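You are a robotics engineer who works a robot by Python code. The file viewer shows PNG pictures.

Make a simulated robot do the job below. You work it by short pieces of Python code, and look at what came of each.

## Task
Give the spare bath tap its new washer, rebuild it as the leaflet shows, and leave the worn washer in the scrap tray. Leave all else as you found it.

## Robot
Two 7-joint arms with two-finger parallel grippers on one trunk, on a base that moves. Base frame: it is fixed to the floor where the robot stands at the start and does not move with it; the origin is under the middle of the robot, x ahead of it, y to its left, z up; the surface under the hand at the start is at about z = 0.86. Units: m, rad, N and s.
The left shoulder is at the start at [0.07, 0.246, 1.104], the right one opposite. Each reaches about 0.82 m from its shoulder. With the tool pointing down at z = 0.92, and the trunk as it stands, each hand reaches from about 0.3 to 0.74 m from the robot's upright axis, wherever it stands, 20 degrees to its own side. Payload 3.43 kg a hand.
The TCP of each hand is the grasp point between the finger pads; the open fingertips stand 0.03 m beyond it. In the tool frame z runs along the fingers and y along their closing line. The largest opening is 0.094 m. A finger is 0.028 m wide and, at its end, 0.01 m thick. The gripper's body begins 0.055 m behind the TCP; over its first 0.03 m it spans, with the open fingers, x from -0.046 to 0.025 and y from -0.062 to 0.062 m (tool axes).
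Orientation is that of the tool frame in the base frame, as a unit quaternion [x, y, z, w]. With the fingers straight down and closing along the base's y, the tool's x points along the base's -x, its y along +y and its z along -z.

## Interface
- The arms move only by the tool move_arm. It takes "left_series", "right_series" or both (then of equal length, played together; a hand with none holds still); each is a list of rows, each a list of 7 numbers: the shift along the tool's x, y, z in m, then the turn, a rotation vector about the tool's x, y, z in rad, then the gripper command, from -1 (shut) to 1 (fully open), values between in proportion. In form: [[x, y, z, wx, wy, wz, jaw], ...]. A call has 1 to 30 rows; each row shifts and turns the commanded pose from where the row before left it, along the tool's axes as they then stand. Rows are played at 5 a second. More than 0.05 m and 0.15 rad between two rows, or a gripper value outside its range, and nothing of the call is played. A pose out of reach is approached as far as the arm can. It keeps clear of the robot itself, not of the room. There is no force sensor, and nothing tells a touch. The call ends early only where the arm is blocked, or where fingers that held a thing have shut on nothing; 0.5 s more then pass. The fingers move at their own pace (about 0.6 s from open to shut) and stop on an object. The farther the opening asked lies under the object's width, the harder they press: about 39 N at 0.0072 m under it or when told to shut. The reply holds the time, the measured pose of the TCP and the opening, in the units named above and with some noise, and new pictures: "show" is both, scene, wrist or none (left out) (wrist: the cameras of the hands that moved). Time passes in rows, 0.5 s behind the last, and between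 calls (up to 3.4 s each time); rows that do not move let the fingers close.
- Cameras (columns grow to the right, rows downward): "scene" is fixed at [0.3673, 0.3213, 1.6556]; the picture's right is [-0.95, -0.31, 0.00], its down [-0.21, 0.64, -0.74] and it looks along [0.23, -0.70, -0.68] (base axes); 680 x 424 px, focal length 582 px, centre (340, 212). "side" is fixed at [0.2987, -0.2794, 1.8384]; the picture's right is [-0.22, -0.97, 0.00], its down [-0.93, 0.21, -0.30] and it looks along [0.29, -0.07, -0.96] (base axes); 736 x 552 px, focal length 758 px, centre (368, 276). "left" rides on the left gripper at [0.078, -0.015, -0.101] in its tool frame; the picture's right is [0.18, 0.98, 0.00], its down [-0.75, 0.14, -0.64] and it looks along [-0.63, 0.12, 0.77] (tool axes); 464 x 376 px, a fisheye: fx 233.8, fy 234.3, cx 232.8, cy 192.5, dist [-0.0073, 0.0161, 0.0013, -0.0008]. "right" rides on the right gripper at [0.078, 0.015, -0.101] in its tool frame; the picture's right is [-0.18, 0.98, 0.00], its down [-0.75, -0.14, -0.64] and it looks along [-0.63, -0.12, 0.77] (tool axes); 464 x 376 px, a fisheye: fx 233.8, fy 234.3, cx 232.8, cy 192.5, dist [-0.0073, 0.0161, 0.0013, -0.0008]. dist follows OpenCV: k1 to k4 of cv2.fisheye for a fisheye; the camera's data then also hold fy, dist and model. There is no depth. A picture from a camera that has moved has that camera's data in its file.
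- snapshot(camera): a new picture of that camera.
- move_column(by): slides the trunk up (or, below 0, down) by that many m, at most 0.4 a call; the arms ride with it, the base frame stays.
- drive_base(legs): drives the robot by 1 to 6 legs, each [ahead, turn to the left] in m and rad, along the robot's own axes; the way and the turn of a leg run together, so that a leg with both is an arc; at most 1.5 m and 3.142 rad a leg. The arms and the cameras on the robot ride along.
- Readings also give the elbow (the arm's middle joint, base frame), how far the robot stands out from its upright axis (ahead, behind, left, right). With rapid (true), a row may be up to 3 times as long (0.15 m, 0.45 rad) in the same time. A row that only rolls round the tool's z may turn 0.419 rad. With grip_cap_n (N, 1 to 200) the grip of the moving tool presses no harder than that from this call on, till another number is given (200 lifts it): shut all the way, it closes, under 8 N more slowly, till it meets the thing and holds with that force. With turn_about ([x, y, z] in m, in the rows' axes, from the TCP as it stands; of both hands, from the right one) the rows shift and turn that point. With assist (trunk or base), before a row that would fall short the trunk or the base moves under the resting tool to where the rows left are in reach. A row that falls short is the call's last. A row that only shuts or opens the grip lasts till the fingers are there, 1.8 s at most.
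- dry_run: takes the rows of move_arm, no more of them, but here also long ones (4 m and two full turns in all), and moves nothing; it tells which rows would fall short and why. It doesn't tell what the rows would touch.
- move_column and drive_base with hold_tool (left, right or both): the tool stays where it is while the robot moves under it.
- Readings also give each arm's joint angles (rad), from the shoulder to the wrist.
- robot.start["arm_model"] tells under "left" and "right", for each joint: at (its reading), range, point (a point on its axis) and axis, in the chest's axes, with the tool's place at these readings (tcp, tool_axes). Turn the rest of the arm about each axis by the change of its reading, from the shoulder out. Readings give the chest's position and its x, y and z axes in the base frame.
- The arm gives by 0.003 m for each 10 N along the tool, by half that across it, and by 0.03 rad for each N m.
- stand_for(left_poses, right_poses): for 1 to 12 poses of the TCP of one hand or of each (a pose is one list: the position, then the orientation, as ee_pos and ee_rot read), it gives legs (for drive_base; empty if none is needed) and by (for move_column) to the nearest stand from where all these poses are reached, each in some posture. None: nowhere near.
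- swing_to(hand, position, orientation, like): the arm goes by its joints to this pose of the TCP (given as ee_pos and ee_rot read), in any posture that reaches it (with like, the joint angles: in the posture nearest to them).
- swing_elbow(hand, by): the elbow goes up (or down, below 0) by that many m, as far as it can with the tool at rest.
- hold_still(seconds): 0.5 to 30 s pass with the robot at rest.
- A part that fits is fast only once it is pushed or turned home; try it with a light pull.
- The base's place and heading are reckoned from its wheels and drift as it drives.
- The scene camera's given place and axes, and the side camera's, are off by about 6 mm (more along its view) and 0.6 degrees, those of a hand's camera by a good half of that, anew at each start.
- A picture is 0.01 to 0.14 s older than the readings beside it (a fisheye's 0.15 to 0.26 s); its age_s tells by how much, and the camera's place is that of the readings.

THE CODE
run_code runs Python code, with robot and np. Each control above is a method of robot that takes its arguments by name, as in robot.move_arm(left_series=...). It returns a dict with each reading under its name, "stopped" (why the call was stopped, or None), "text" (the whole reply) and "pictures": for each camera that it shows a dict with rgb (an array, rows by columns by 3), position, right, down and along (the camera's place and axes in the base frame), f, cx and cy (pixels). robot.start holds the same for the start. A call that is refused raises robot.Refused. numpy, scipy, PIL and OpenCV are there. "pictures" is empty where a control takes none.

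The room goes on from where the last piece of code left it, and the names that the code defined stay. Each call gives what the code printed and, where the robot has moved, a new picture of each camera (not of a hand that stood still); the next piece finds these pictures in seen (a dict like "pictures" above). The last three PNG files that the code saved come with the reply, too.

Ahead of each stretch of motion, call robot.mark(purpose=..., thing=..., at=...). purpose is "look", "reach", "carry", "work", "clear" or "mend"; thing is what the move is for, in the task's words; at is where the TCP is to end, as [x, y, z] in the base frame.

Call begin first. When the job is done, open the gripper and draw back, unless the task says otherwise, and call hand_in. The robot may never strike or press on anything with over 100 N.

Request:
begin()

```text
The code runs in /workdir/runs/start0.
time: 0.0
left_ee_pos: [0.5782, 0.1026, 1.1231]
left_ee_rot: [0.0, 1.0, 0.0, 0.0]
left_finger_gap: 0.094
left_joint angles: [2.508, -0.052, 0.394, 1.066, 0.356, -1.766, 0.92]
left_elbow: [0.2613, 0.2179, 1.32]
right_ee_pos: [0.4171, -0.4154, 1.0908]
right_ee_rot: [0.0, 1.0, 0.0, 0.0]
right_finger_gap: 0.0943
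right_joint angles: [2.96, -0.072, -0.541, 1.859, 0.559, -1.381, -0.201]
right_elbow: [0.1468, -0.2414, 1.3856]
trunk travel left (down, up): [-0.684, 0.156]
robot x, y, heading: [0.0032, 0.0011, 0.001]
stands out: [0.638, 0.272, 0.309, 0.477]
chest position: [0.001, 0.0001, 1.104]
chest axes: [[1.0, 0.0, -0.0001], [0.0, 1.0, 0.0001], [0.0001, -0.0001, 1.0]]
at 0 s; pictures: scene, right, left, side
```

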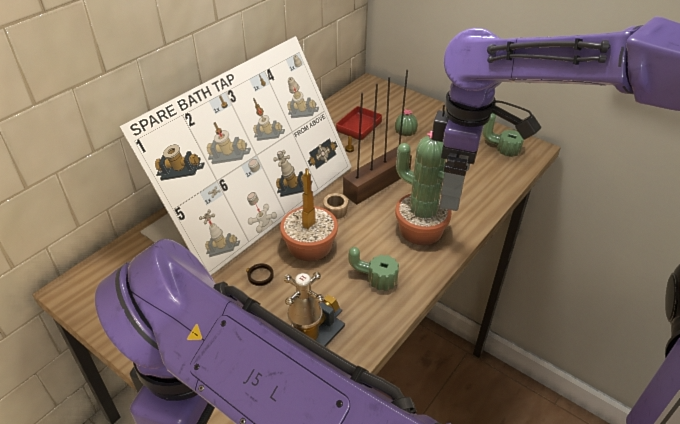

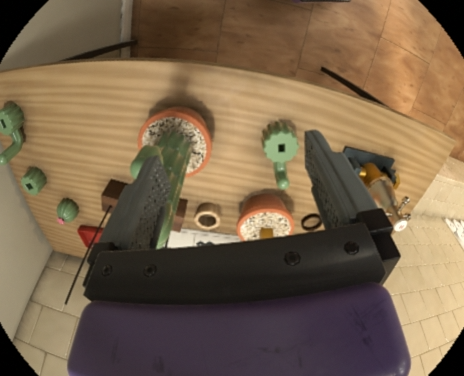

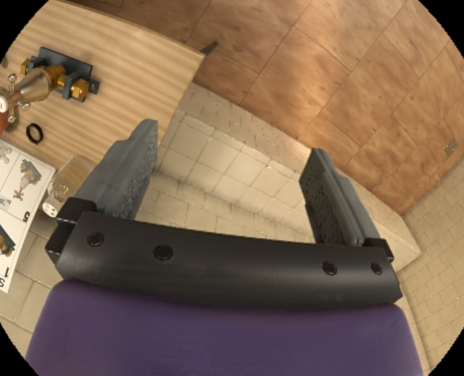

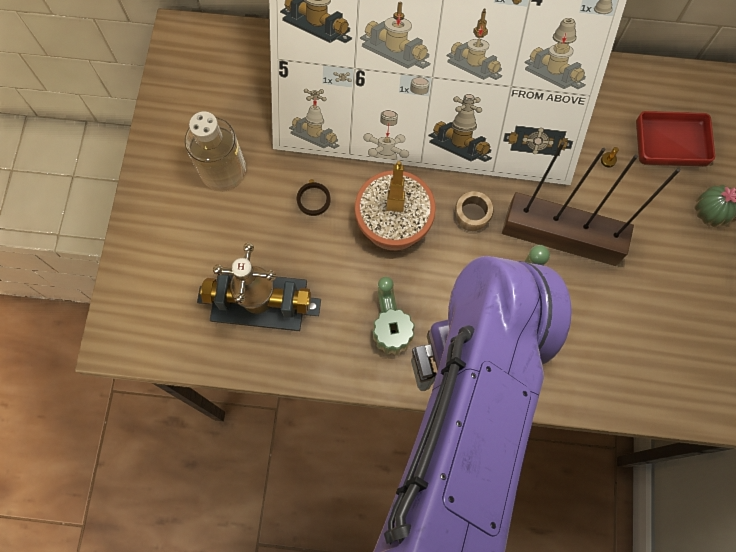

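```python
from PIL import Image
import cv2
print(robot.start.keys())
P=robot.start['pictures']
for k,v in P.items():
    print(k,{a:(b if a!='rgb' else b.shape) for a,b in v.items()})
def crop(pic,box,s,name):
    im=Image.fromarray(pic['rgb'] if isinstance(pic,dict) else pic).crop(box)
    im=im.resize((int(im.width*s),int(im.height*s)),Image.BICUBIC); im.save(name)
crop(P['scene'],(110,25,370,285),4,'a.png')
crop(P['side'],(260,0,630,195),4,'b.png')
crop(P['side'],(180,220,340,350),7,'c.png')
print(robot.start['arm_model'])
```

```text
dict_keys(['stopped', 'text', 'time', 'left_ee_pos', 'left_ee_rot', 'left_finger_gap', 'left_joint angles', 'left_elbow', 'right_ee_pos', 'right_ee_rot', 'right_finger_gap', 'right_joint angles', 'right_elbow', 'trunk travel left (down, up)', 'robot x, y, heading', 'stands out', 'chest position', 'chest axes', 'pictures', 'arm_model'])
scene {'position': array([0.3673, 0.3213, 1.6556]), 'right': array([-0.9508, -0.3098,  0.    ]), 'down': array([-0.2099,  0.6442, -0.7355]), 'along': array([ 0.2278, -0.6993, -0.6775]), 'f': 582.5, 'cx': 340.0, 'cy': 212.0, 'age_s': 0.092, 'rgb': (424, 680, 3)}
right {'position': array([ 0.3379, -0.3993,  1.1915]), 'right': array([ 1.838e-01,  9.830e-01, -6.000e-04]), 'down': array([ 0.7528, -0.1404,  0.6431]), 'along': array([ 0.632 , -0.1186, -0.7658]), 'f': 233.8, 'cx': 232.8, 'cy': 192.5, 'fy': 234.3, 'dist': array([-0.0073,  0.0161,  0.0013, -0.0008]), 'model': 'fisheye', 'age_s': 0.26, 'rgb': (376, 464, 3)}
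left {'position': array([0.5015, 0.0881, 1.2266]), 'right': array([-1.850e-01,  9.827e-01, -2.000e-04]), 'down': array([0.7538, 0.142 , 0.6416]), 'along': array([ 0.6305,  0.1186, -0.7671]), 'f': 233.8, 'cx': 232.8, 'cy': 192.5, 'fy': 234.3, 'dist': array([-0.0073,  0.0161,  0.0013, -0.0008]), 'model': 'fisheye', 'age_s': 0.204, 'rgb': (376, 464, 3)}
side {'position': array([ 0.2987, -0.2794,  1.8384]), 'right': array([-0.2233, -0.9747,  0.    ]), 'down': array([-0.9311,  0.2133, -0.2961]), 'along': array([ 0.2886, -0.0661, -0.9552]), 'f': 758.3, 'cx': 368.0, 'cy': 276.0, 'age_s': 0.075, 'rgb': (552, 736, 3)}
{'left': {'at': [2.50751, -0.05271, 0.39497, 1.06622, 0.35622, -1.76697, 0.91961], 'range': [[-1.15192, 2.96706], [-0.40143, 2.56563], [-2.56563, 2.56563], [0.03491, 2.51327], [-2.86234, 2.86234], [-2.86234, 2.86234], [-3.00197, 3.00197]], 'point': [[0.0698, 0.1772, 0.0001], [0.0698, 0.2464, 0.0001], [0.1212, 0.2418, 0.0699], [0.2628, 0.2198, 0.2163], [0.3668, 0.1852, 0.2342], [0.5775, 0.1029, 0.2105], [0.5775, 0.1029, 0.1555]], 'axis': [[0.0, -1.0, 0.0001], [-0.8057, 0.0001, 0.5923], [-0.5915, 0.0526, -0.8046], [0.3387, 0.9217, -0.1888], [-0.9265, 0.3618, 0.1039], [-0.6887, -0.5249, 0.5001], [-0.0001, 0.0001, 1.0]], 'slides': [False, False, False, False, False, False, False], 'tcp': [0.5776, 0.1029, 0.0205], 'tool_axes': [[-1.0, 0.0, -0.0001], [0.0, 1.0, -0.0001], [0.0001, -0.0001, -1.0]]}, 'right': {'at': [2.96008, -0.07121, -0.54105, 1.85808, 0.55885, -1.38003, -0.20019], 'range': [[-1.15192, 2.96706], [-0.40143, 2.56563], [-2.56563, 2.56563], [0.03491, 2.51327], [-2.86234, 2.86234], [-2.86234, 2.86234], [-3.00197, 3.00197]], 'point': [[0.0698, -0.177, 0.0001], [0.0698, -0.2462, 0.0001], [0.0855, -0.24, 0.0853], [0.1471, -0.2408, 0.2807], [0.2412, -0.298, 0.2656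], [0.4149, -0.4146, 0.1766], [0.415, -0.4146, 0.1216]], 'axis': [[0.0, -1.0, 0.0001], [0.9836, 0.0, -0.1804], [0.1799, 0.0713, 0.9811], [0.4955, 0.855, -0.153], [0.7639, -0.5128, -0.3917], [-0.1715, -0.8488, -0.5001], [0.0008, -0.0002, -1.0]], 'slides': [False, False, False, False, False, False, False], 'tcp': [0.4151, -0.4147, -0.0134], 'tool_axes': [[-1.0, -0.0004, -0.0008], [-0.0004, 1.0, -0.0002], [0.0008, -0.0002, -1.0]]}}
at 0 s; pictures: a.png, b.png, c.png
```

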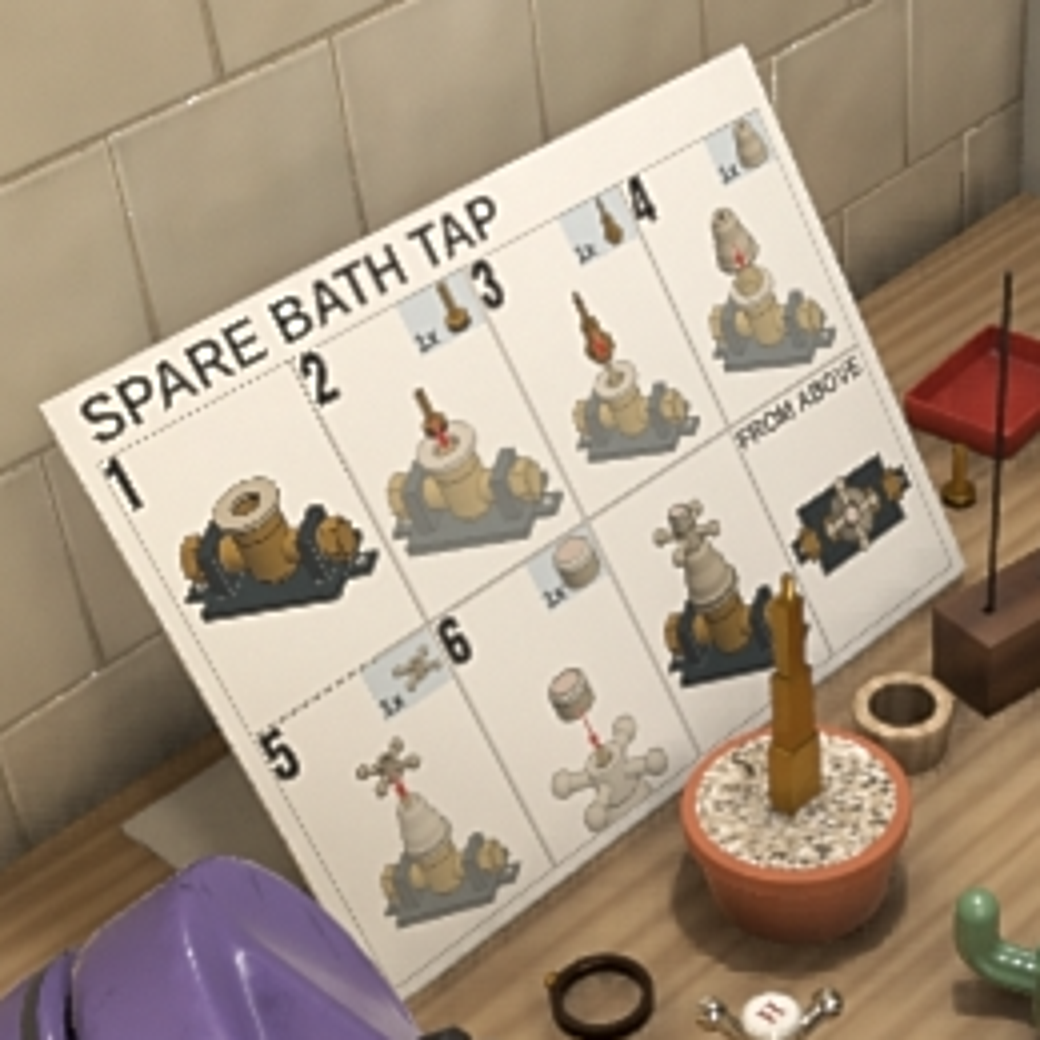

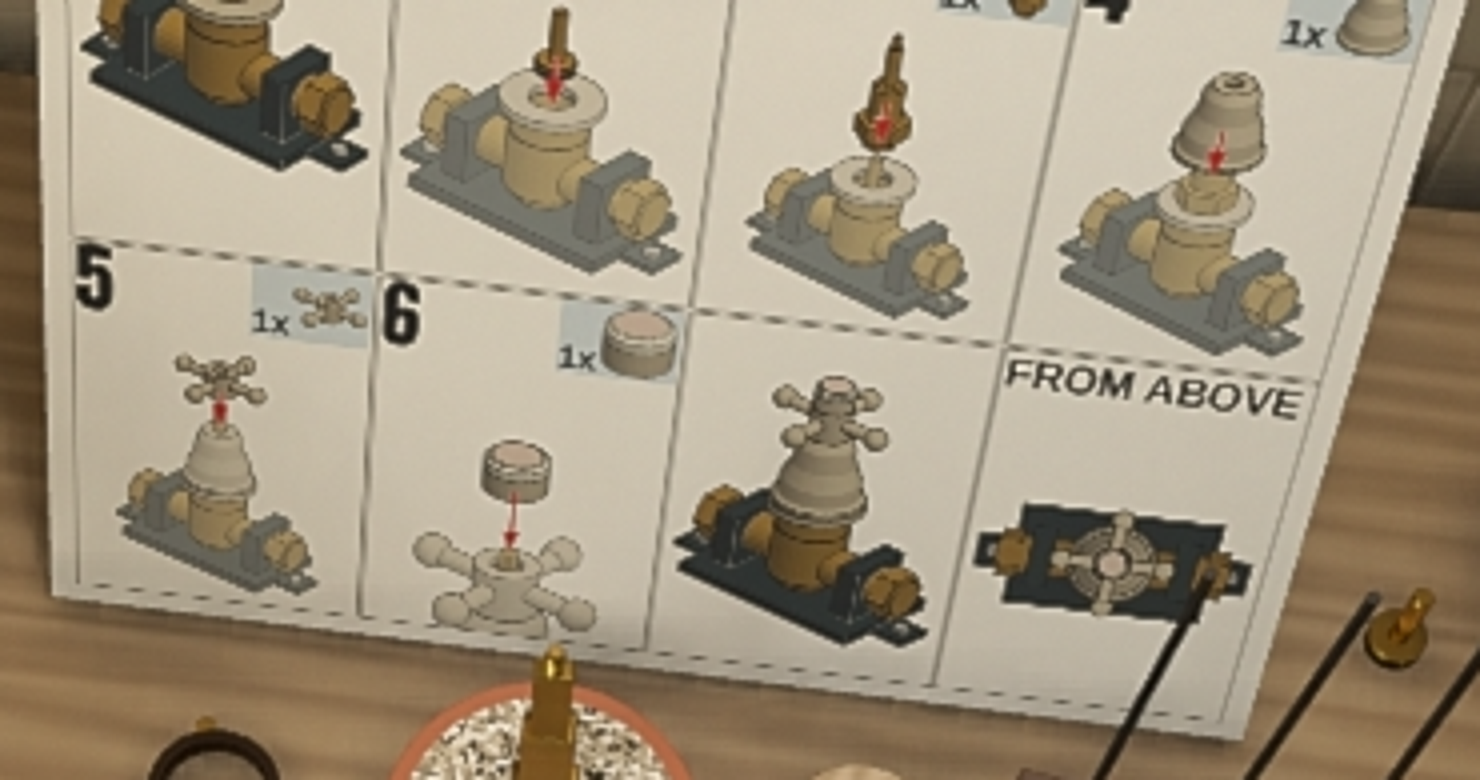

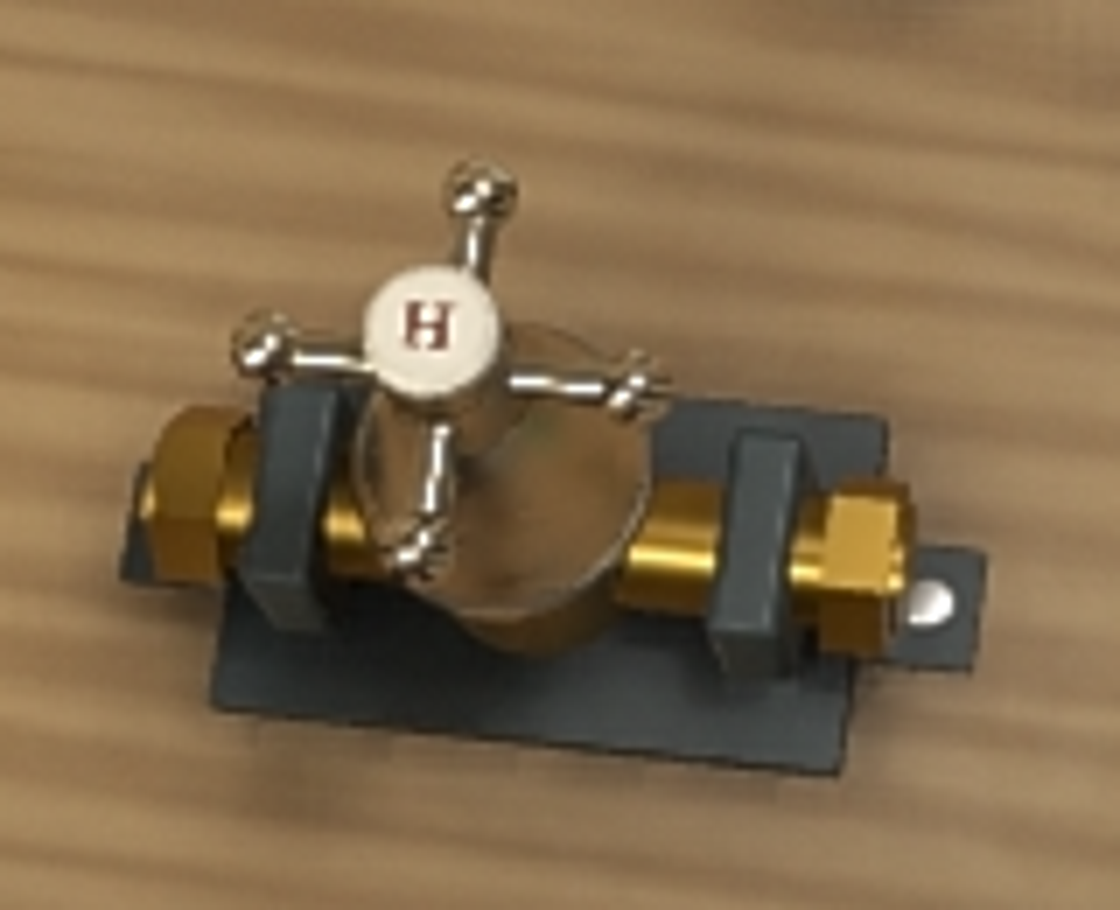

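```python
def avg(cam,n=8):
    ims=[];
    for i in range(n):
        r=robot.snapshot(camera=cam); p=r['pictures'][cam]; ims.append(p['rgb'].astype(float))
    p=dict(p); p['rgb']=np.clip(np.mean(ims,0),0,255).astype(np.uint8); p['t']=r.get('time')
    return p
S=avg('side'); C=avg('scene')
print(S['t'],C['t'])
crop(S,(480,90,736,290),5,'a.png')
crop(C,(290,60,560,260),5,'b.png')
crop(C,(230,240,400,360),7,'c.png')
```

```text
None None
at 0 s; pictures: a.png, b.png, c.png
```

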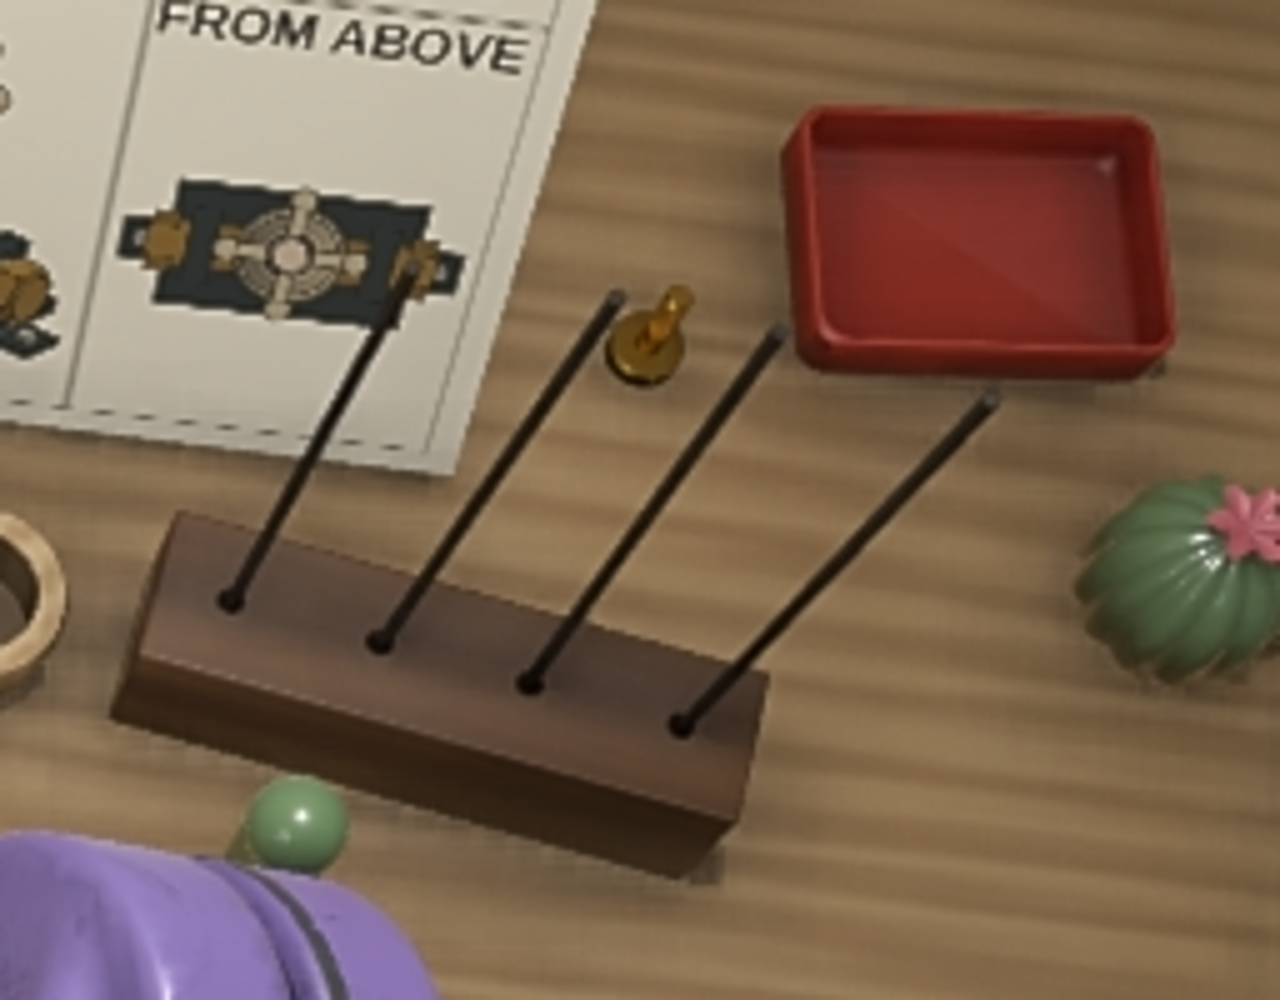

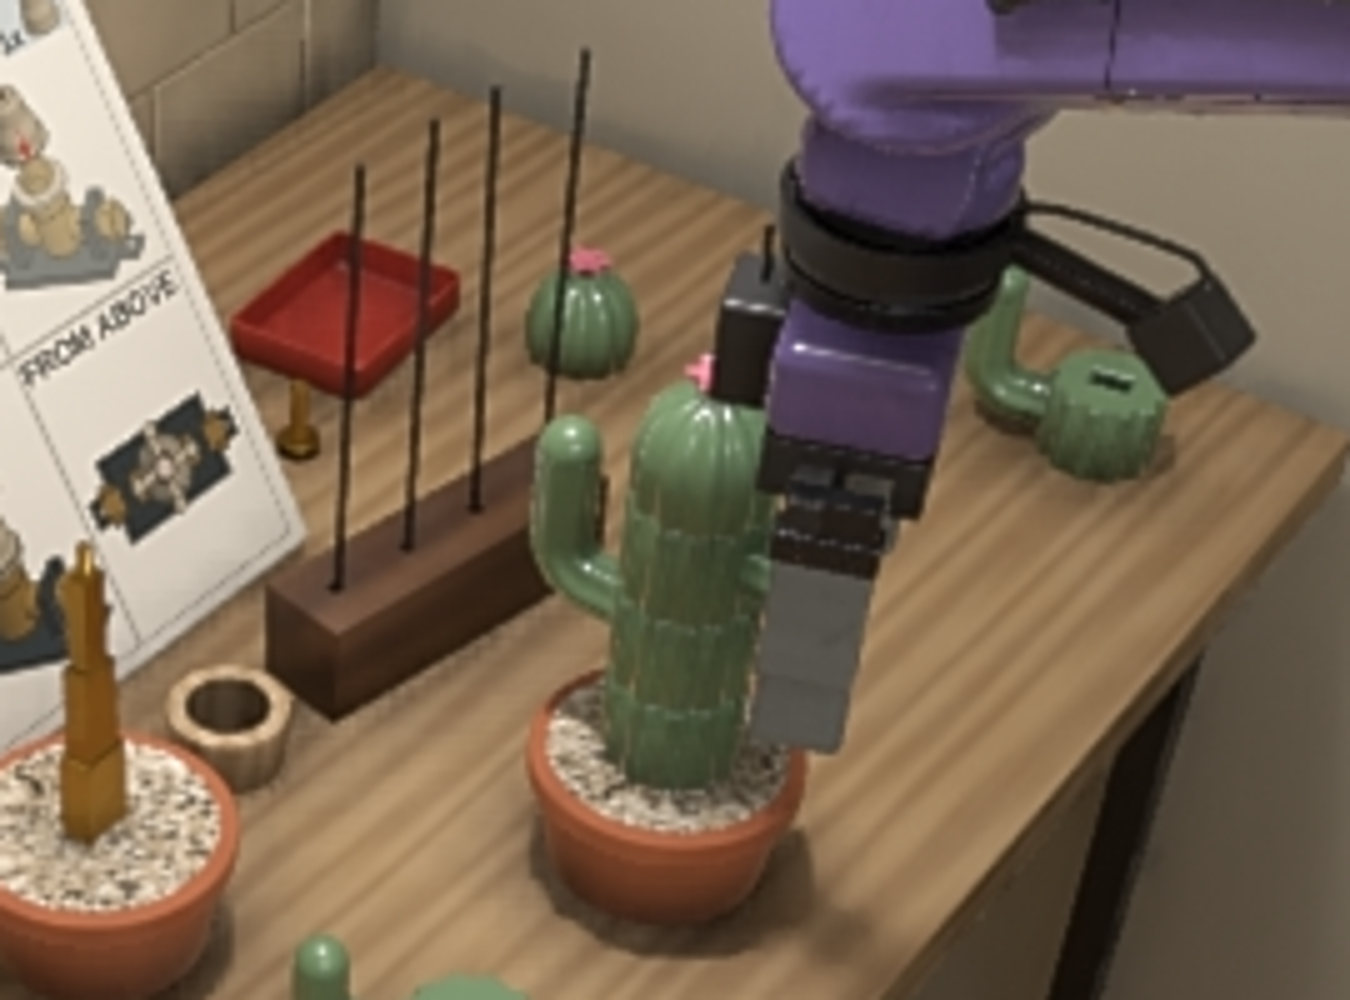

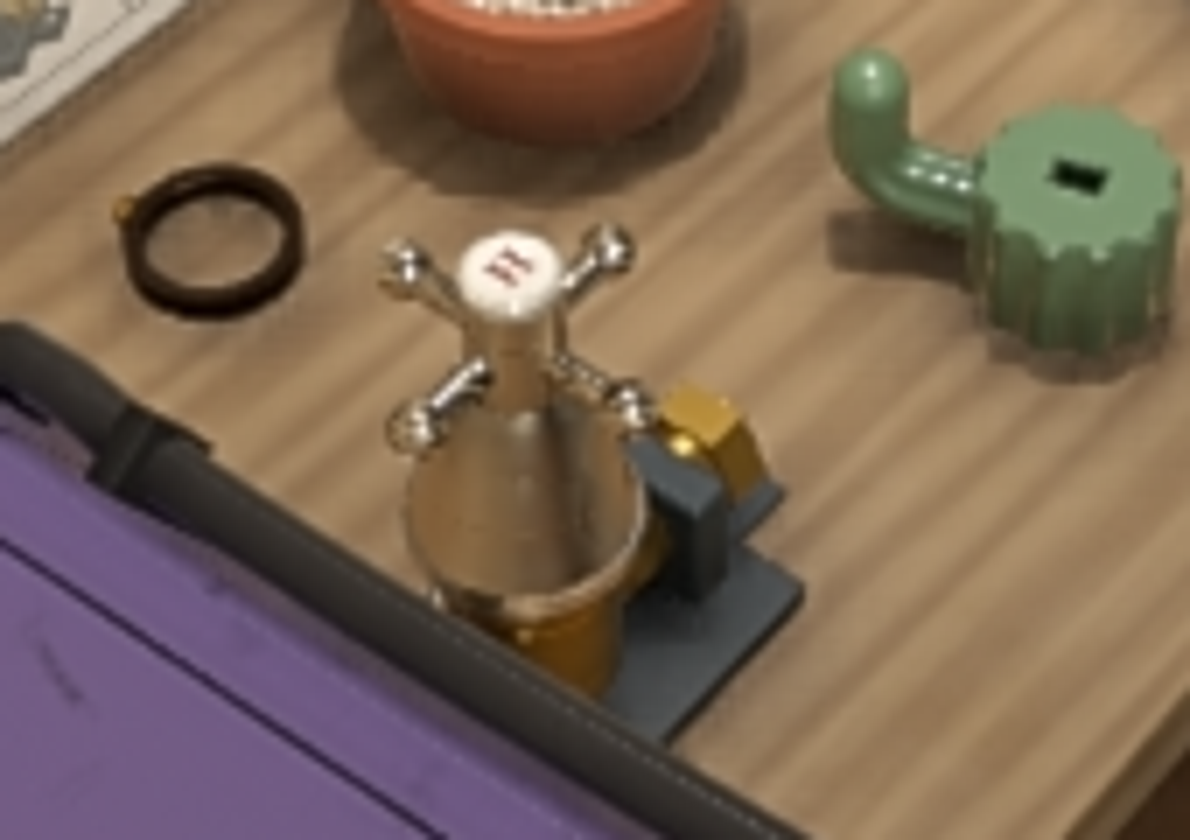

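```python
L=avg('left'); R=avg('right')
from scipy.spatial.transform import Rotation as Rot
from scipy.optimize import least_squares
def ray(p,u,v):
    if p.get('model')=='fisheye':
        x=(u-p['cx'])/p['f']; y=(v-p['cy'])/p['fy']; td=np.hypot(x,y); th=td; k=p['dist']
        for i in range(20):
            th=td/(1+k[0]*th**2+k[1]*th**4+k[2]*th**6+k[3]*th**8)
        s=np.sin(th)/max(td,1e-9); d=np.array([x*s,y*s,np.cos(th)])
    else:
        d=np.array([(u-p['cx'])/p['f'],(v-p['cy'])/p['f'],1]); d/=np.linalg.norm(d)
    w=d[0]*np.array(p['right'])+d[1]*np.array(p['down'])+d[2]*np.array(p['along'])
    return np.array(p['position']),w/np.linalg.norm(w)
def proj(p,X):
    X=np.atleast_2d(X)-np.array(p['position']); x=X@np.array(p['right']); y=X@np.array(p['down']); z=X@np.array(p['along'])
    if p.get('model')=='fisheye':
        r=np.hypot(x,y); th=np.arctan2(r,z); k=p['dist']; td=th*(1+k[0]*th**2+k[1]*th**4+k[2]*th**6+k[3]*th**8)
        o=np.stack([p['cx']+p['f']*td*x/r,p['cy']+p['fy']*td*y/r],1)
    else: o=np.stack([p['cx']+p['f']*x/z,p['cy']+p['f']*y/z],1)
    return o if len(o)>1 else o[0]
def onz(p,u,v,z):
    o,d=ray(p,u,v); return o+d*(z-o[2])/d[2]
def tri(obs):
    A=np.zeros((3,3)); b=np.zeros(3); rs=[ray(*o) for o in obs]
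    for o,d in rs:
        M=np.eye(3)-np.outer(d,d); A+=M; b+=M@o
    X=np.linalg.solve(A,b)
    return X,[round(float(np.linalg.norm(np.cross(X-o,d))),4) for o,d in rs]
from PIL import ImageDraw
def gcrop(pic,box,s,name,step=10,pts=None,gamma=1):
    a=pic['rgb']
    if gamma!=1: a=(255*(a/255.)**gamma).astype(np.uint8)
    im=Image.fromarray(a).crop(box)
    im=im.resize((int(im.width*s),int(im.height*s)),Image.BICUBIC); d=ImageDraw.Draw(im)
    if step:
      for x in range((box[0]+step-1)//step*step,box[2],step):
        d.line([((x-box[0])*s,0),((x-box[0])*s,8)],fill=(0,255,255)); d.text(((x-box[0])*s+2,8),str(x),fill=(0,255,255))
      for y in range((box[1]+step-1)//step*step,box[3],step):
        d.line([(0,(y-box[1])*s),(8,(y-box[1])*s)],fill=(0,255,255)); d.text((10,(y-box[1])*s-5),str(y),fill=(0,255,255))
    if pts is not None:
        for q in np.atleast_2d(proj(pic,np.array(pts))):
            x=(q[0]-box[0])*s; y=(q[1]-box[1])*s; d.ellipse([x-1.5,y-1.5,x+1.5,y+1.5],fill=(0,255,0))
    im.save(name)
np.set_printoptions(precision=4,suppress=True)
gcrop(L,(0,20,140,230),5,'a.png')
gcrop(R,(230,100,440,260),6,'b.png')
gcrop(R,(0,90,240,310),5,'c.png')
```

```text
at 0 s; pictures: a.png, b.png, c.png
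```

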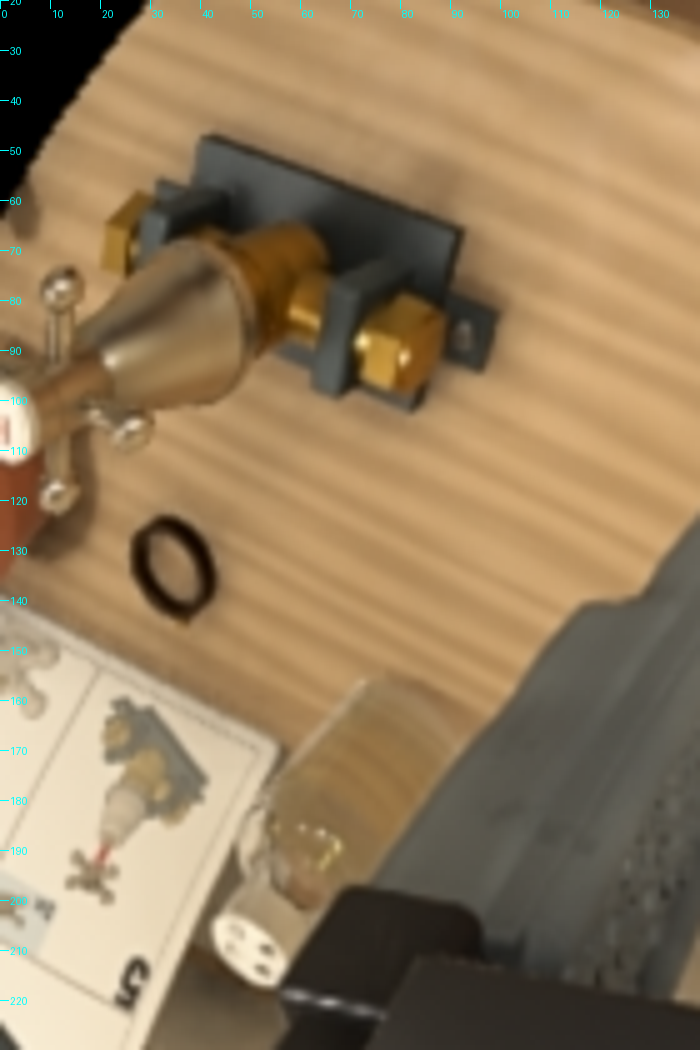

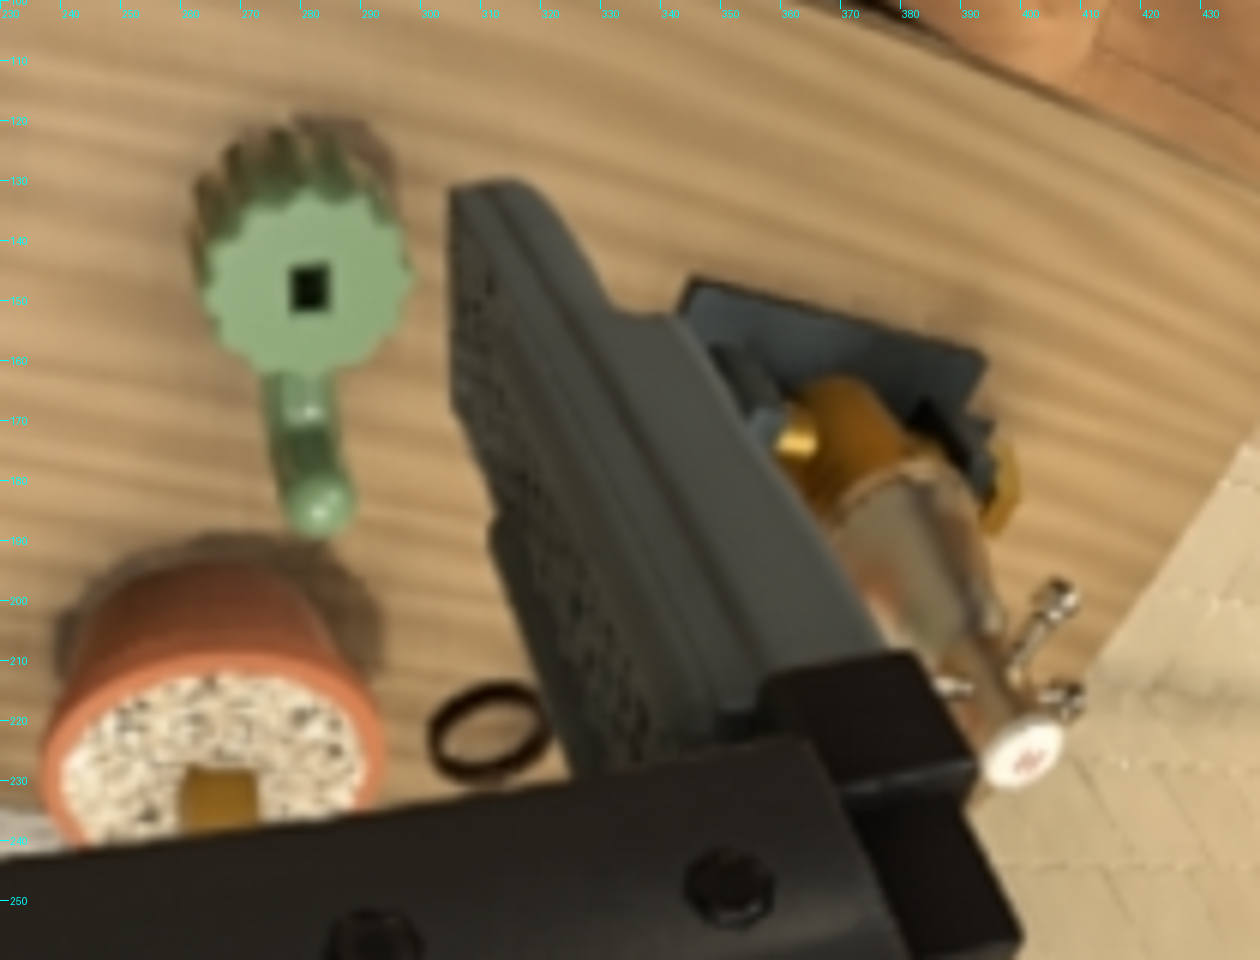

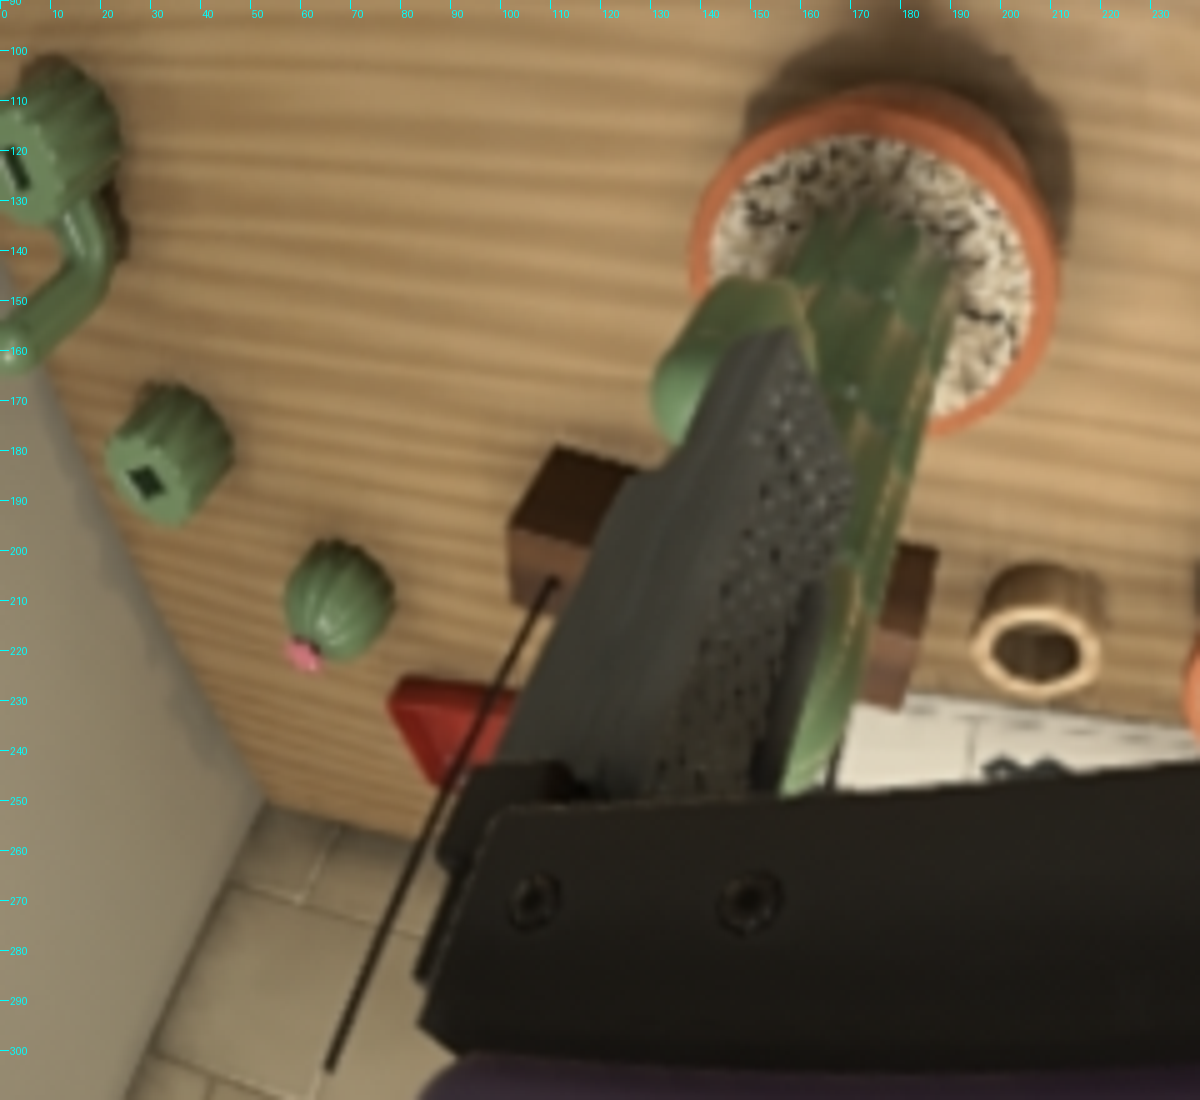

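```python
cams={'S':S,'C':C,'L':L,'R':R}
F={
'cap':dict(S=(241.7,267.4),C=(302.9,278.7),R=(400.9,225.9)),
'bfar':dict(S=(248.7,247.4),C=(287.9,278.3),L=(11.6,119)),
'bleft':dict(S=(217.9,269.3),C=(289.3,300.7),L=(26,106),R=(408,216.7)),
'bright':dict(S=(270.3,275.4),C=(316.9,275.7)),
'bnear':dict(S=(239.3,297.9),C=(320,298.3),L=(12.2,77.6),R=(406.7,199.5)),
'seg':dict(S=(393.5,328),C=(384.3,265.3),R=(281.7,148)),
'ring':dict(S=(313.5,198.7),C=(260.4,274.3),L=(34.6,133.4),R=(311.7,222.2)),
'pnr':dict(S=(300,330.3),C=(344.7,324),L=(40.6,47.6),R=(346.2,146.8)),
'pnl':dict(S=(210.1,321),L=(92,66.4),R=(394.5,159.3)),
'r1':dict(S=(562.4,144),C=(362,93.4)),
'r2':dict(S=(603.4,149.2),C=(376.8,84.2)),
'r3':dict(S=(635.8,155.8),C=(389,77.6)),
'r4':dict(S=(678.4,169.8),C=(407.2,69.8),R=(66,304)),
'rb1':dict(S=(526.2,210.2),C=(357.4,177.4)),
'rb2':dict(S=(555.8,218.2),C=(371.4,169.4)),
'rb3':dict(S=(586,226.6),C=(385.2,161.8)),
'rb4':dict(S=(616.2,234.8),R=(110.6,206.4)),
'wtop':dict(S=(616,149.4),C=(350.2,136.6)),
'wdisc':dict(S=(609.2,159),C=(349.6,147.6)),
'flower':dict(S=(731,194),C=(408,112),R=(60.6,221)),
'wring':dict(S=(474,208.5),C=(335.7,201.4),R=(207.3,219.8)),
'leafL':dict(S=(273,149),L=(56,168.5)),
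'leafR':dict(S=(570.5,184.6),C=(350.8,168)),
'bottle':dict(S=(203,124),L=(50,210)),
'post':dict(S=(398.7,163),C=(306.9,169.5)),
}
for k,o in F.items():
    print(k,*tri([(cams[c],*uv) for c,uv in o.items()]))
def adj(p,x):
    q=dict(p); r=Rot.from_rotvec(x[3:6])
    q['position']=np.array(p['position'])+x[:3]
    for a in('right','down','along'): q[a]=r.apply(np.array(p[a]))
    return q
names=list(F); X0=np.array([tri([(cams[c],*uv) for c,uv in F[k].items()])[0] for k in names])
def res(x):
    cc={c:adj(cams[c],x[6*i:6*i+6]) for i,c in enumerate('SCLR')}
    X=x[24:].reshape(-1,3); r=[]
    for k,Xk in zip(names,X):
        for c,uv in F[k].items(): r+=list((proj(cc[c],Xk)-uv)/0.5)
    for i,s in enumerate([1,1,.55,.55]):
        r+=list(x[6*i:6*i+3]/(0.004*s))+list(x[6*i+3:6*i+6]/(0.007*s))
    return np.array(r)
sol=least_squares(res,np.r_[np.zeros(24),X0.ravel()],loss='soft_l1')
print(sol.x[:24].reshape(4,6),sol.cost)
for k,Xk in zip(names,sol.x[24:].reshape(-1,3)): print(k,Xk)
```

```text
cap [ 0.5936 -0.1968  1.0075] [0.0014, 0.0023, 0.003]
bfar [ 0.6201 -0.2071  0.9903] [0.0014, 0.0044, 0.0037]
bleft [ 0.6018 -0.1683  0.9901] [0.0006, 0.0047, 0.0045, 0.0016]
bright [ 0.5832 -0.2263  0.9827] [0.0005, 0.0005]
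bnear [ 0.5613 -0.1866  0.99  ] [0.0011, 0.0047, 0.0046, 0.0019]
seg [ 0.5091 -0.3596  0.8948] [0.0014, 0.003, 0.0029]
ring [ 0.7172 -0.2982  0.8662] [0.0013, 0.0046, 0.0045, 0.0014]
pnr [ 0.5396 -0.2418  0.8667] [0.0012, 0.0054, 0.0046, 0.0022]
pnl [ 0.5774 -0.1315  0.8693] [0.001, 0.0019, 0.0021]
r1 [ 0.6175 -0.5677  1.0995] [0.0027, 0.0027]
r2 [ 0.6015 -0.6092  1.0986] [0.0032, 0.0032]
r3 [ 0.5865 -0.6409  1.0978] [0.0034, 0.0034]
r4 [ 0.5593 -0.6735  1.105 ] [0.0034, 0.0053, 0.0027]
rb1 [ 0.6222 -0.5698  0.9001] [0.0022, 0.0022]
rb2 [ 0.6025 -0.6051  0.8992] [0.0024, 0.0024]
rb3 [ 0.5825 -0.6411  0.8976] [0.0026, 0.0026]
rb4 [ 0.5626 -0.6718  0.9085] [0.0006, 0.0006]
wtop [ 0.6851 -0.7205  0.887 ] [0.003, 0.003]
wdisc [ 0.6861 -0.721   0.8555] [0.0028, 0.0028]
flower [ 0.5812 -0.8389  0.905 ] [0.0033, 0.0065, 0.0033]
wring [ 0.6478 -0.5066  0.883 ] [0.0009, 0.0032, 0.0023]
leafL [ 0.8003 -0.2584  0.8721] [0.0023, 0.0023]
leafR [ 0.6634 -0.6582  0.8483] [0.0025, 0.0025]
bottle [ 0.7879 -0.1833  0.9996] [0.0012, 0.0012]
post [ 0.6633 -0.3998  1.0391] [0.0021, 0.0021]
[[ 0.0005  0.0003 -0.0012  0.001   0.0004 -0.0041]
 [ 0.0003 -0.0031  0.0021 -0.0045  0.006   0.0064]
 [ 0.0021  0.0006 -0.0018  0.0007 -0.0017  0.0027]
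 [-0.0029  0.0001  0.0014  0.0003 -0.0012 -0.0003]] 10.007538060579991
cap [ 0.5915 -0.1982  1.0115]
bfar [ 0.6211 -0.2085  0.9905]
bleft [ 0.6019 -0.1686  0.9914]
bright [ 0.5809 -0.2269  0.9909]
bnear [ 0.5615 -0.1869  0.9914]
seg [ 0.5065 -0.3599  0.9022]
ring [ 0.7176 -0.2986  0.8669]
pnr [ 0.5395 -0.2425  0.8682]
pnl [ 0.5786 -0.1301  0.8679]
r1 [ 0.6154 -0.5648  1.1073]
r2 [ 0.5997 -0.6055  1.1069]
r3 [ 0.5846 -0.6366  1.1066]
r4 [ 0.5587 -0.6741  1.1081]
rb1 [ 0.6192 -0.5664  0.9109]
rb2 [ 0.5996 -0.6009  0.9108]
rb3 [ 0.5797 -0.6361  0.9099]
rb4 [ 0.5595 -0.6704  0.911 ]
wtop [ 0.6818 -0.7158  0.8975]
wdisc [ 0.6825 -0.7161  0.8665]
flower [ 0.5796 -0.8369  0.9105]
wring [ 0.6452 -0.5061  0.8884]
leafL [ 0.8039 -0.2586  0.8685]
leafR [ 0.6599 -0.6538  0.8596]
bottle [ 0.7908 -0.1834  0.9966]
post [ 0.6612 -0.399   1.0461]
at 0 s; pictures: none, as the robot has not moved
```

```python
camx={c:sol.x[6*i:6*i+6] for i,c in enumerate('SCLR')}
PT=dict(zip(names,sol.x[24:].reshape(-1,3)))
S0=adj(S,camx['S']); C0=adj(C,camx['C']); L0=adj(L,camx['L']); R0=adj(R,camx['R'])
def topview(p,z,xr,yr,mm,name,grid=0.1):
    xs=np.arange(xr[1],xr[0],-mm); ys=np.arange(yr[1],yr[0],-mm)
    X,Y=np.meshgrid(xs,ys,indexing='ij'); Q=np.stack([X.ravel(),Y.ravel(),np.full(X.size,z)],1)
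    uv=proj(p,Q).reshape(*X.shape,2).astype(np.float32)-0.5
    im=Image.fromarray(cv2.remap(p['rgb'],uv[...,0],uv[...,1],cv2.INTER_CUBIC)); d=ImageDraw.Draw(im)
    if grid:
      for x in np.arange(np.ceil(xr[0]/grid)*grid,xr[1],grid):
        for y in np.arange(np.ceil(yr[0]/grid)*grid,yr[1],grid):
            r=(xr[1]-x)/mm; c=(yr[1]-y)/mm; d.line([(c-3,r),(c+3,r)],fill=(0,255,255)); d.line([(c,r-3),(c,r+3)],fill=(0,255,255))
        d.text((2,(xr[1]-x)/mm-5),'%.3f'%x,fill=(0,255,255))
      for y in np.arange(np.ceil(yr[0]/grid)*grid,yr[1],grid): d.text(((yr[1]-y)/mm-12,2),'%.3f'%y,fill=(0,255,255))
    if name: im.save(name)
    return im
topview(S0,0.861,(0.1,1.1),(-1.15,0.1),0.001,'a.png')
topview(C0,0.861,(0.1,1.1),(-1.15,0.1),0.001,'b.png')
topview(R0,0.861,(0.1,1.1),(-1.15,0.1),0.001,'c.png')
for n,p,uv in [('FL',S0,(77,371)),('F',S0,(736,443)),('FR',C0,(559,146)),('BR',C0,(366,73)),('BL',C0,(34,294))]: print(n,onz(p,*uv,0.861))
for uv in [(430,322),(560,385),(640,420)]: print('skirt',onz(C0,*uv,0))
print('leg',onz(C0,479,355,0))
```

```text
FL [0.5536 0.0501 0.861 ]
F [ 0.2731 -0.7487  0.861 ]
FR [ 0.2274 -0.8875  0.861 ]
BR [ 0.7472 -1.0657  0.861 ]
BL [ 1.0755 -0.1344  0.861 ]
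skirt [ 0.4498 -0.963   0.    ]
skirt [ 0.0052 -0.8532  0.    ]
skirt [-0.2323 -0.8077  0.    ]
leg [ 0.2671 -0.8825  0.    ]
at 0 s; pictures: a.png, b.png, c.png
```

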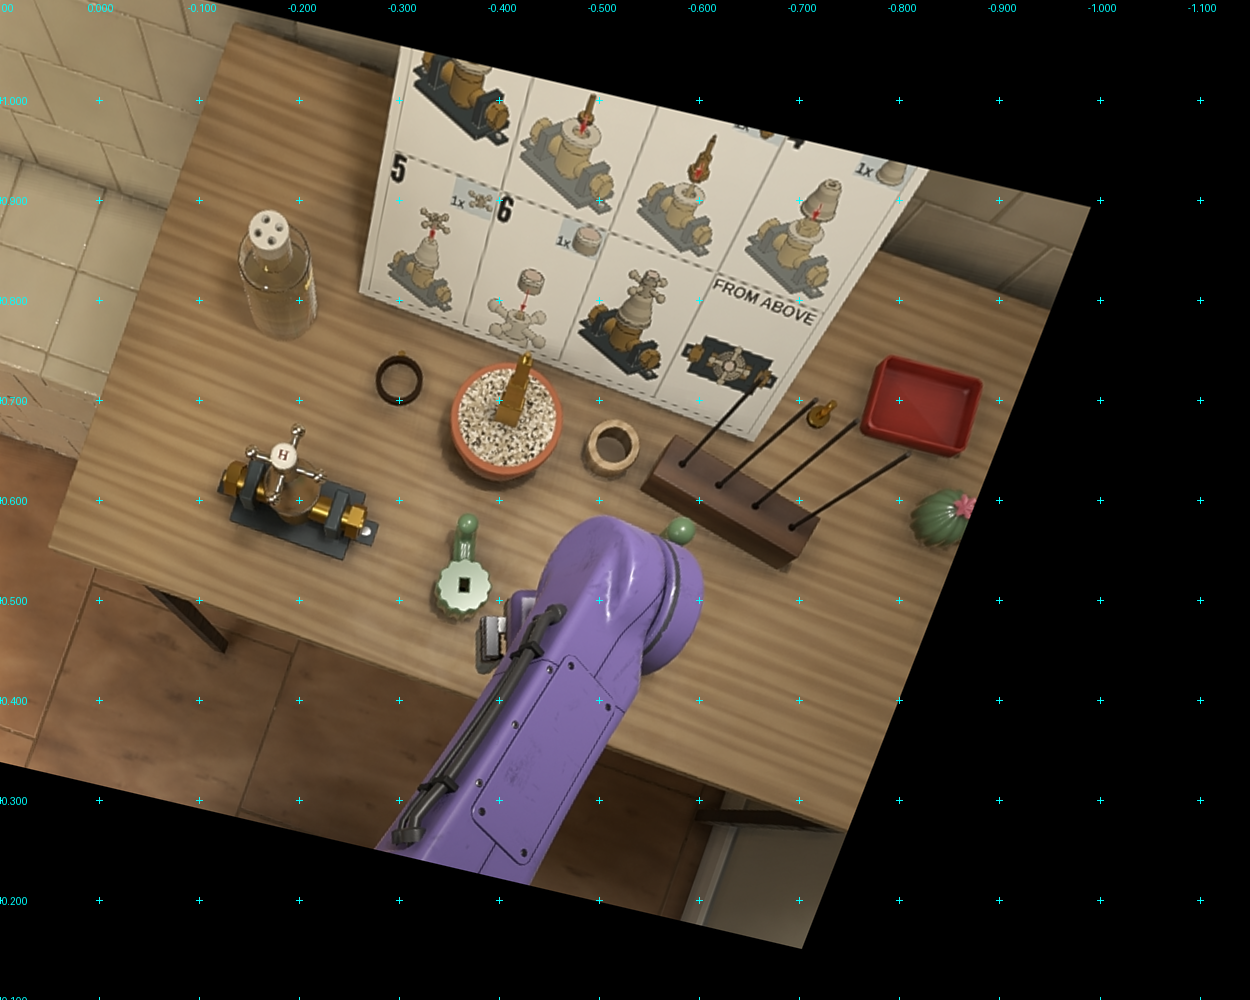

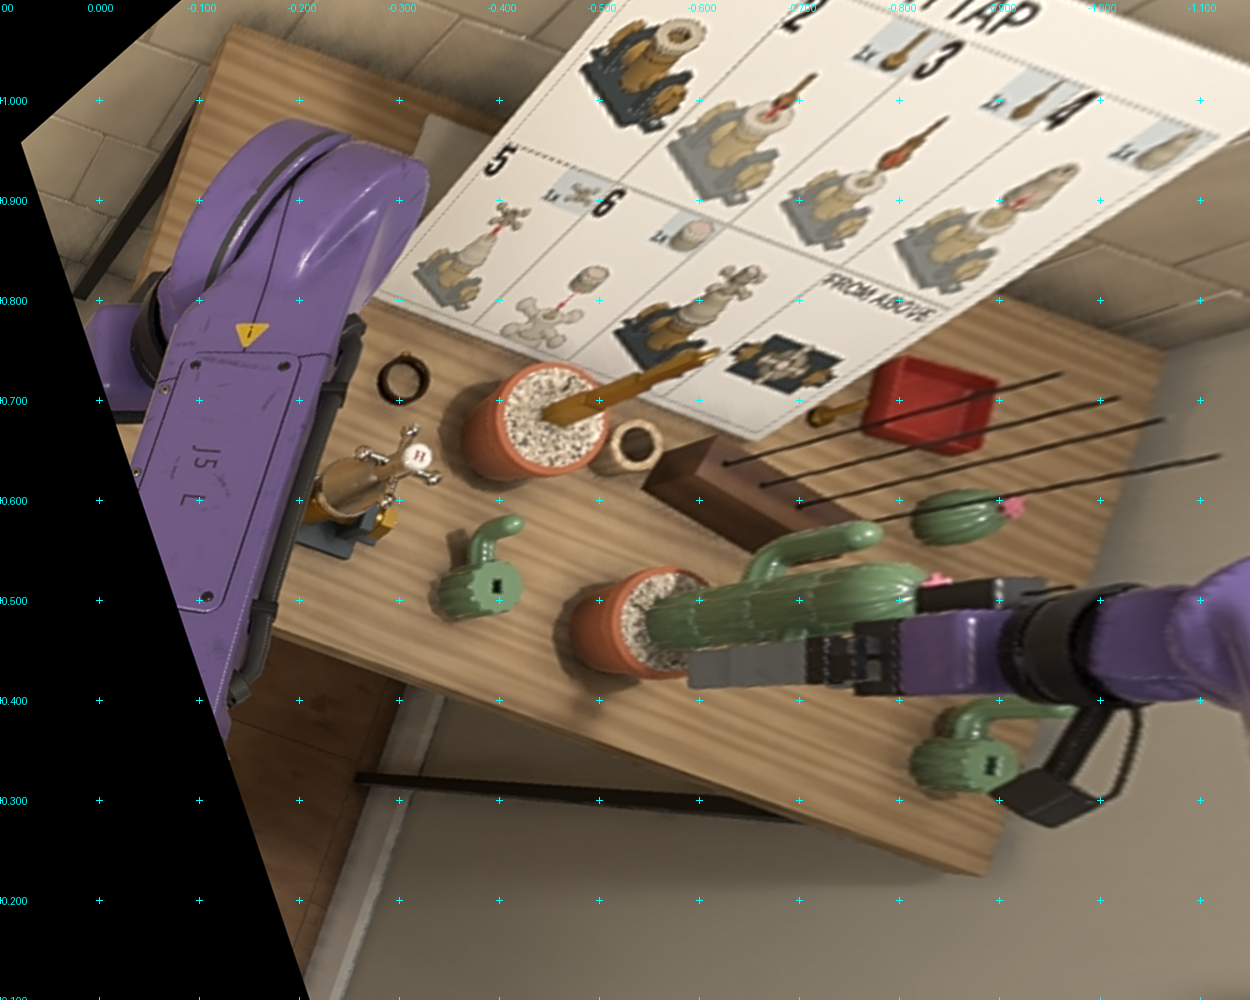

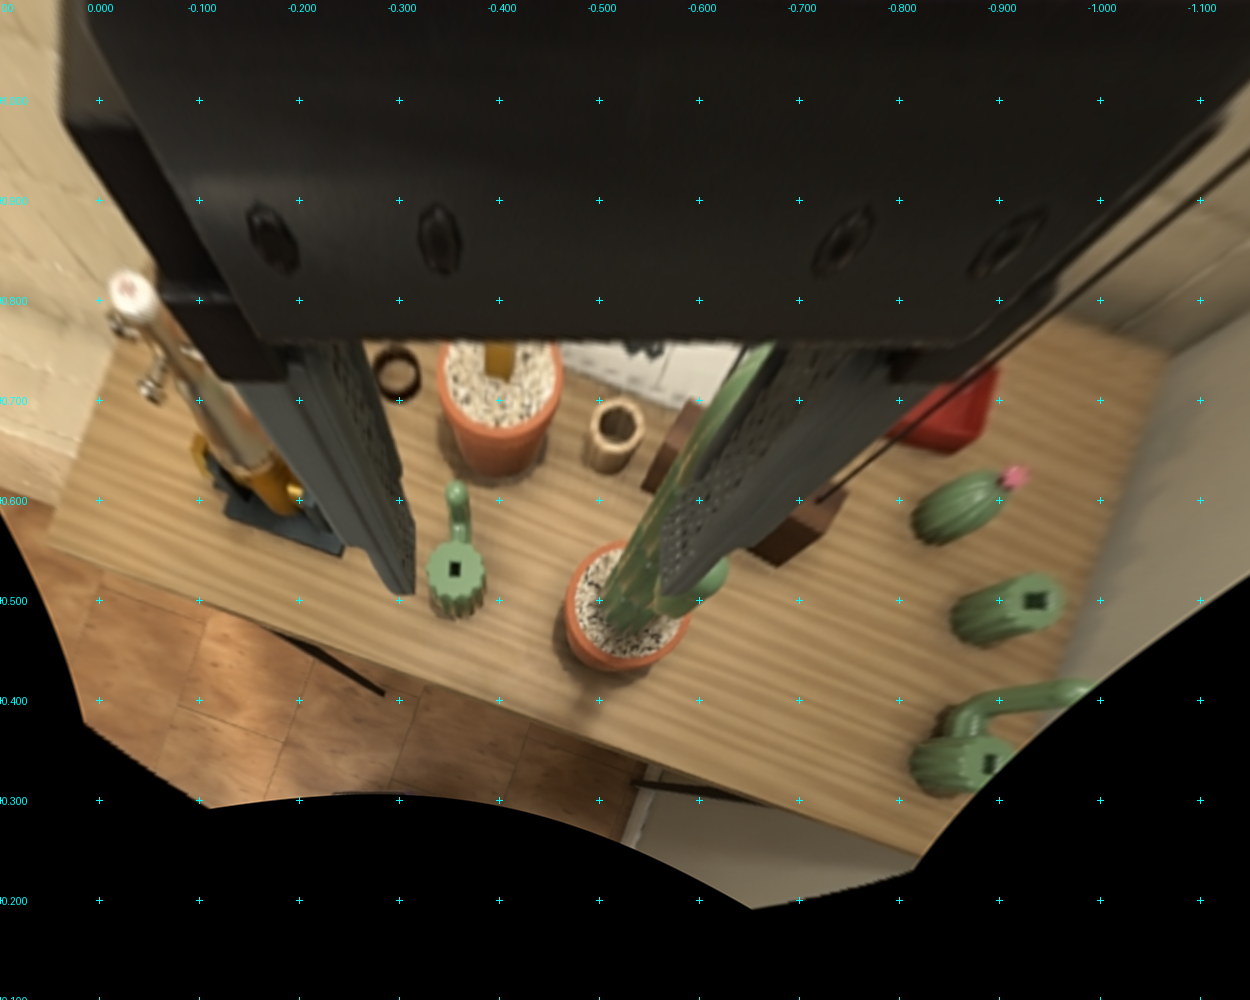

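```python
S=avg('side',24); S0=adj(S,camx['S'])
C=avg('scene',24); C0=adj(C,camx['C'])
gcrop(S0,(350,0,530,90),8,'a.png',step=0)
gcrop(S0,(275,60,500,170),7,'b.png',step=0)
gcrop(C0,(195,45,325,170),9,'c.png',step=0)
```

```text
at 0 s; pictures: a.png, b.png, c.png
```

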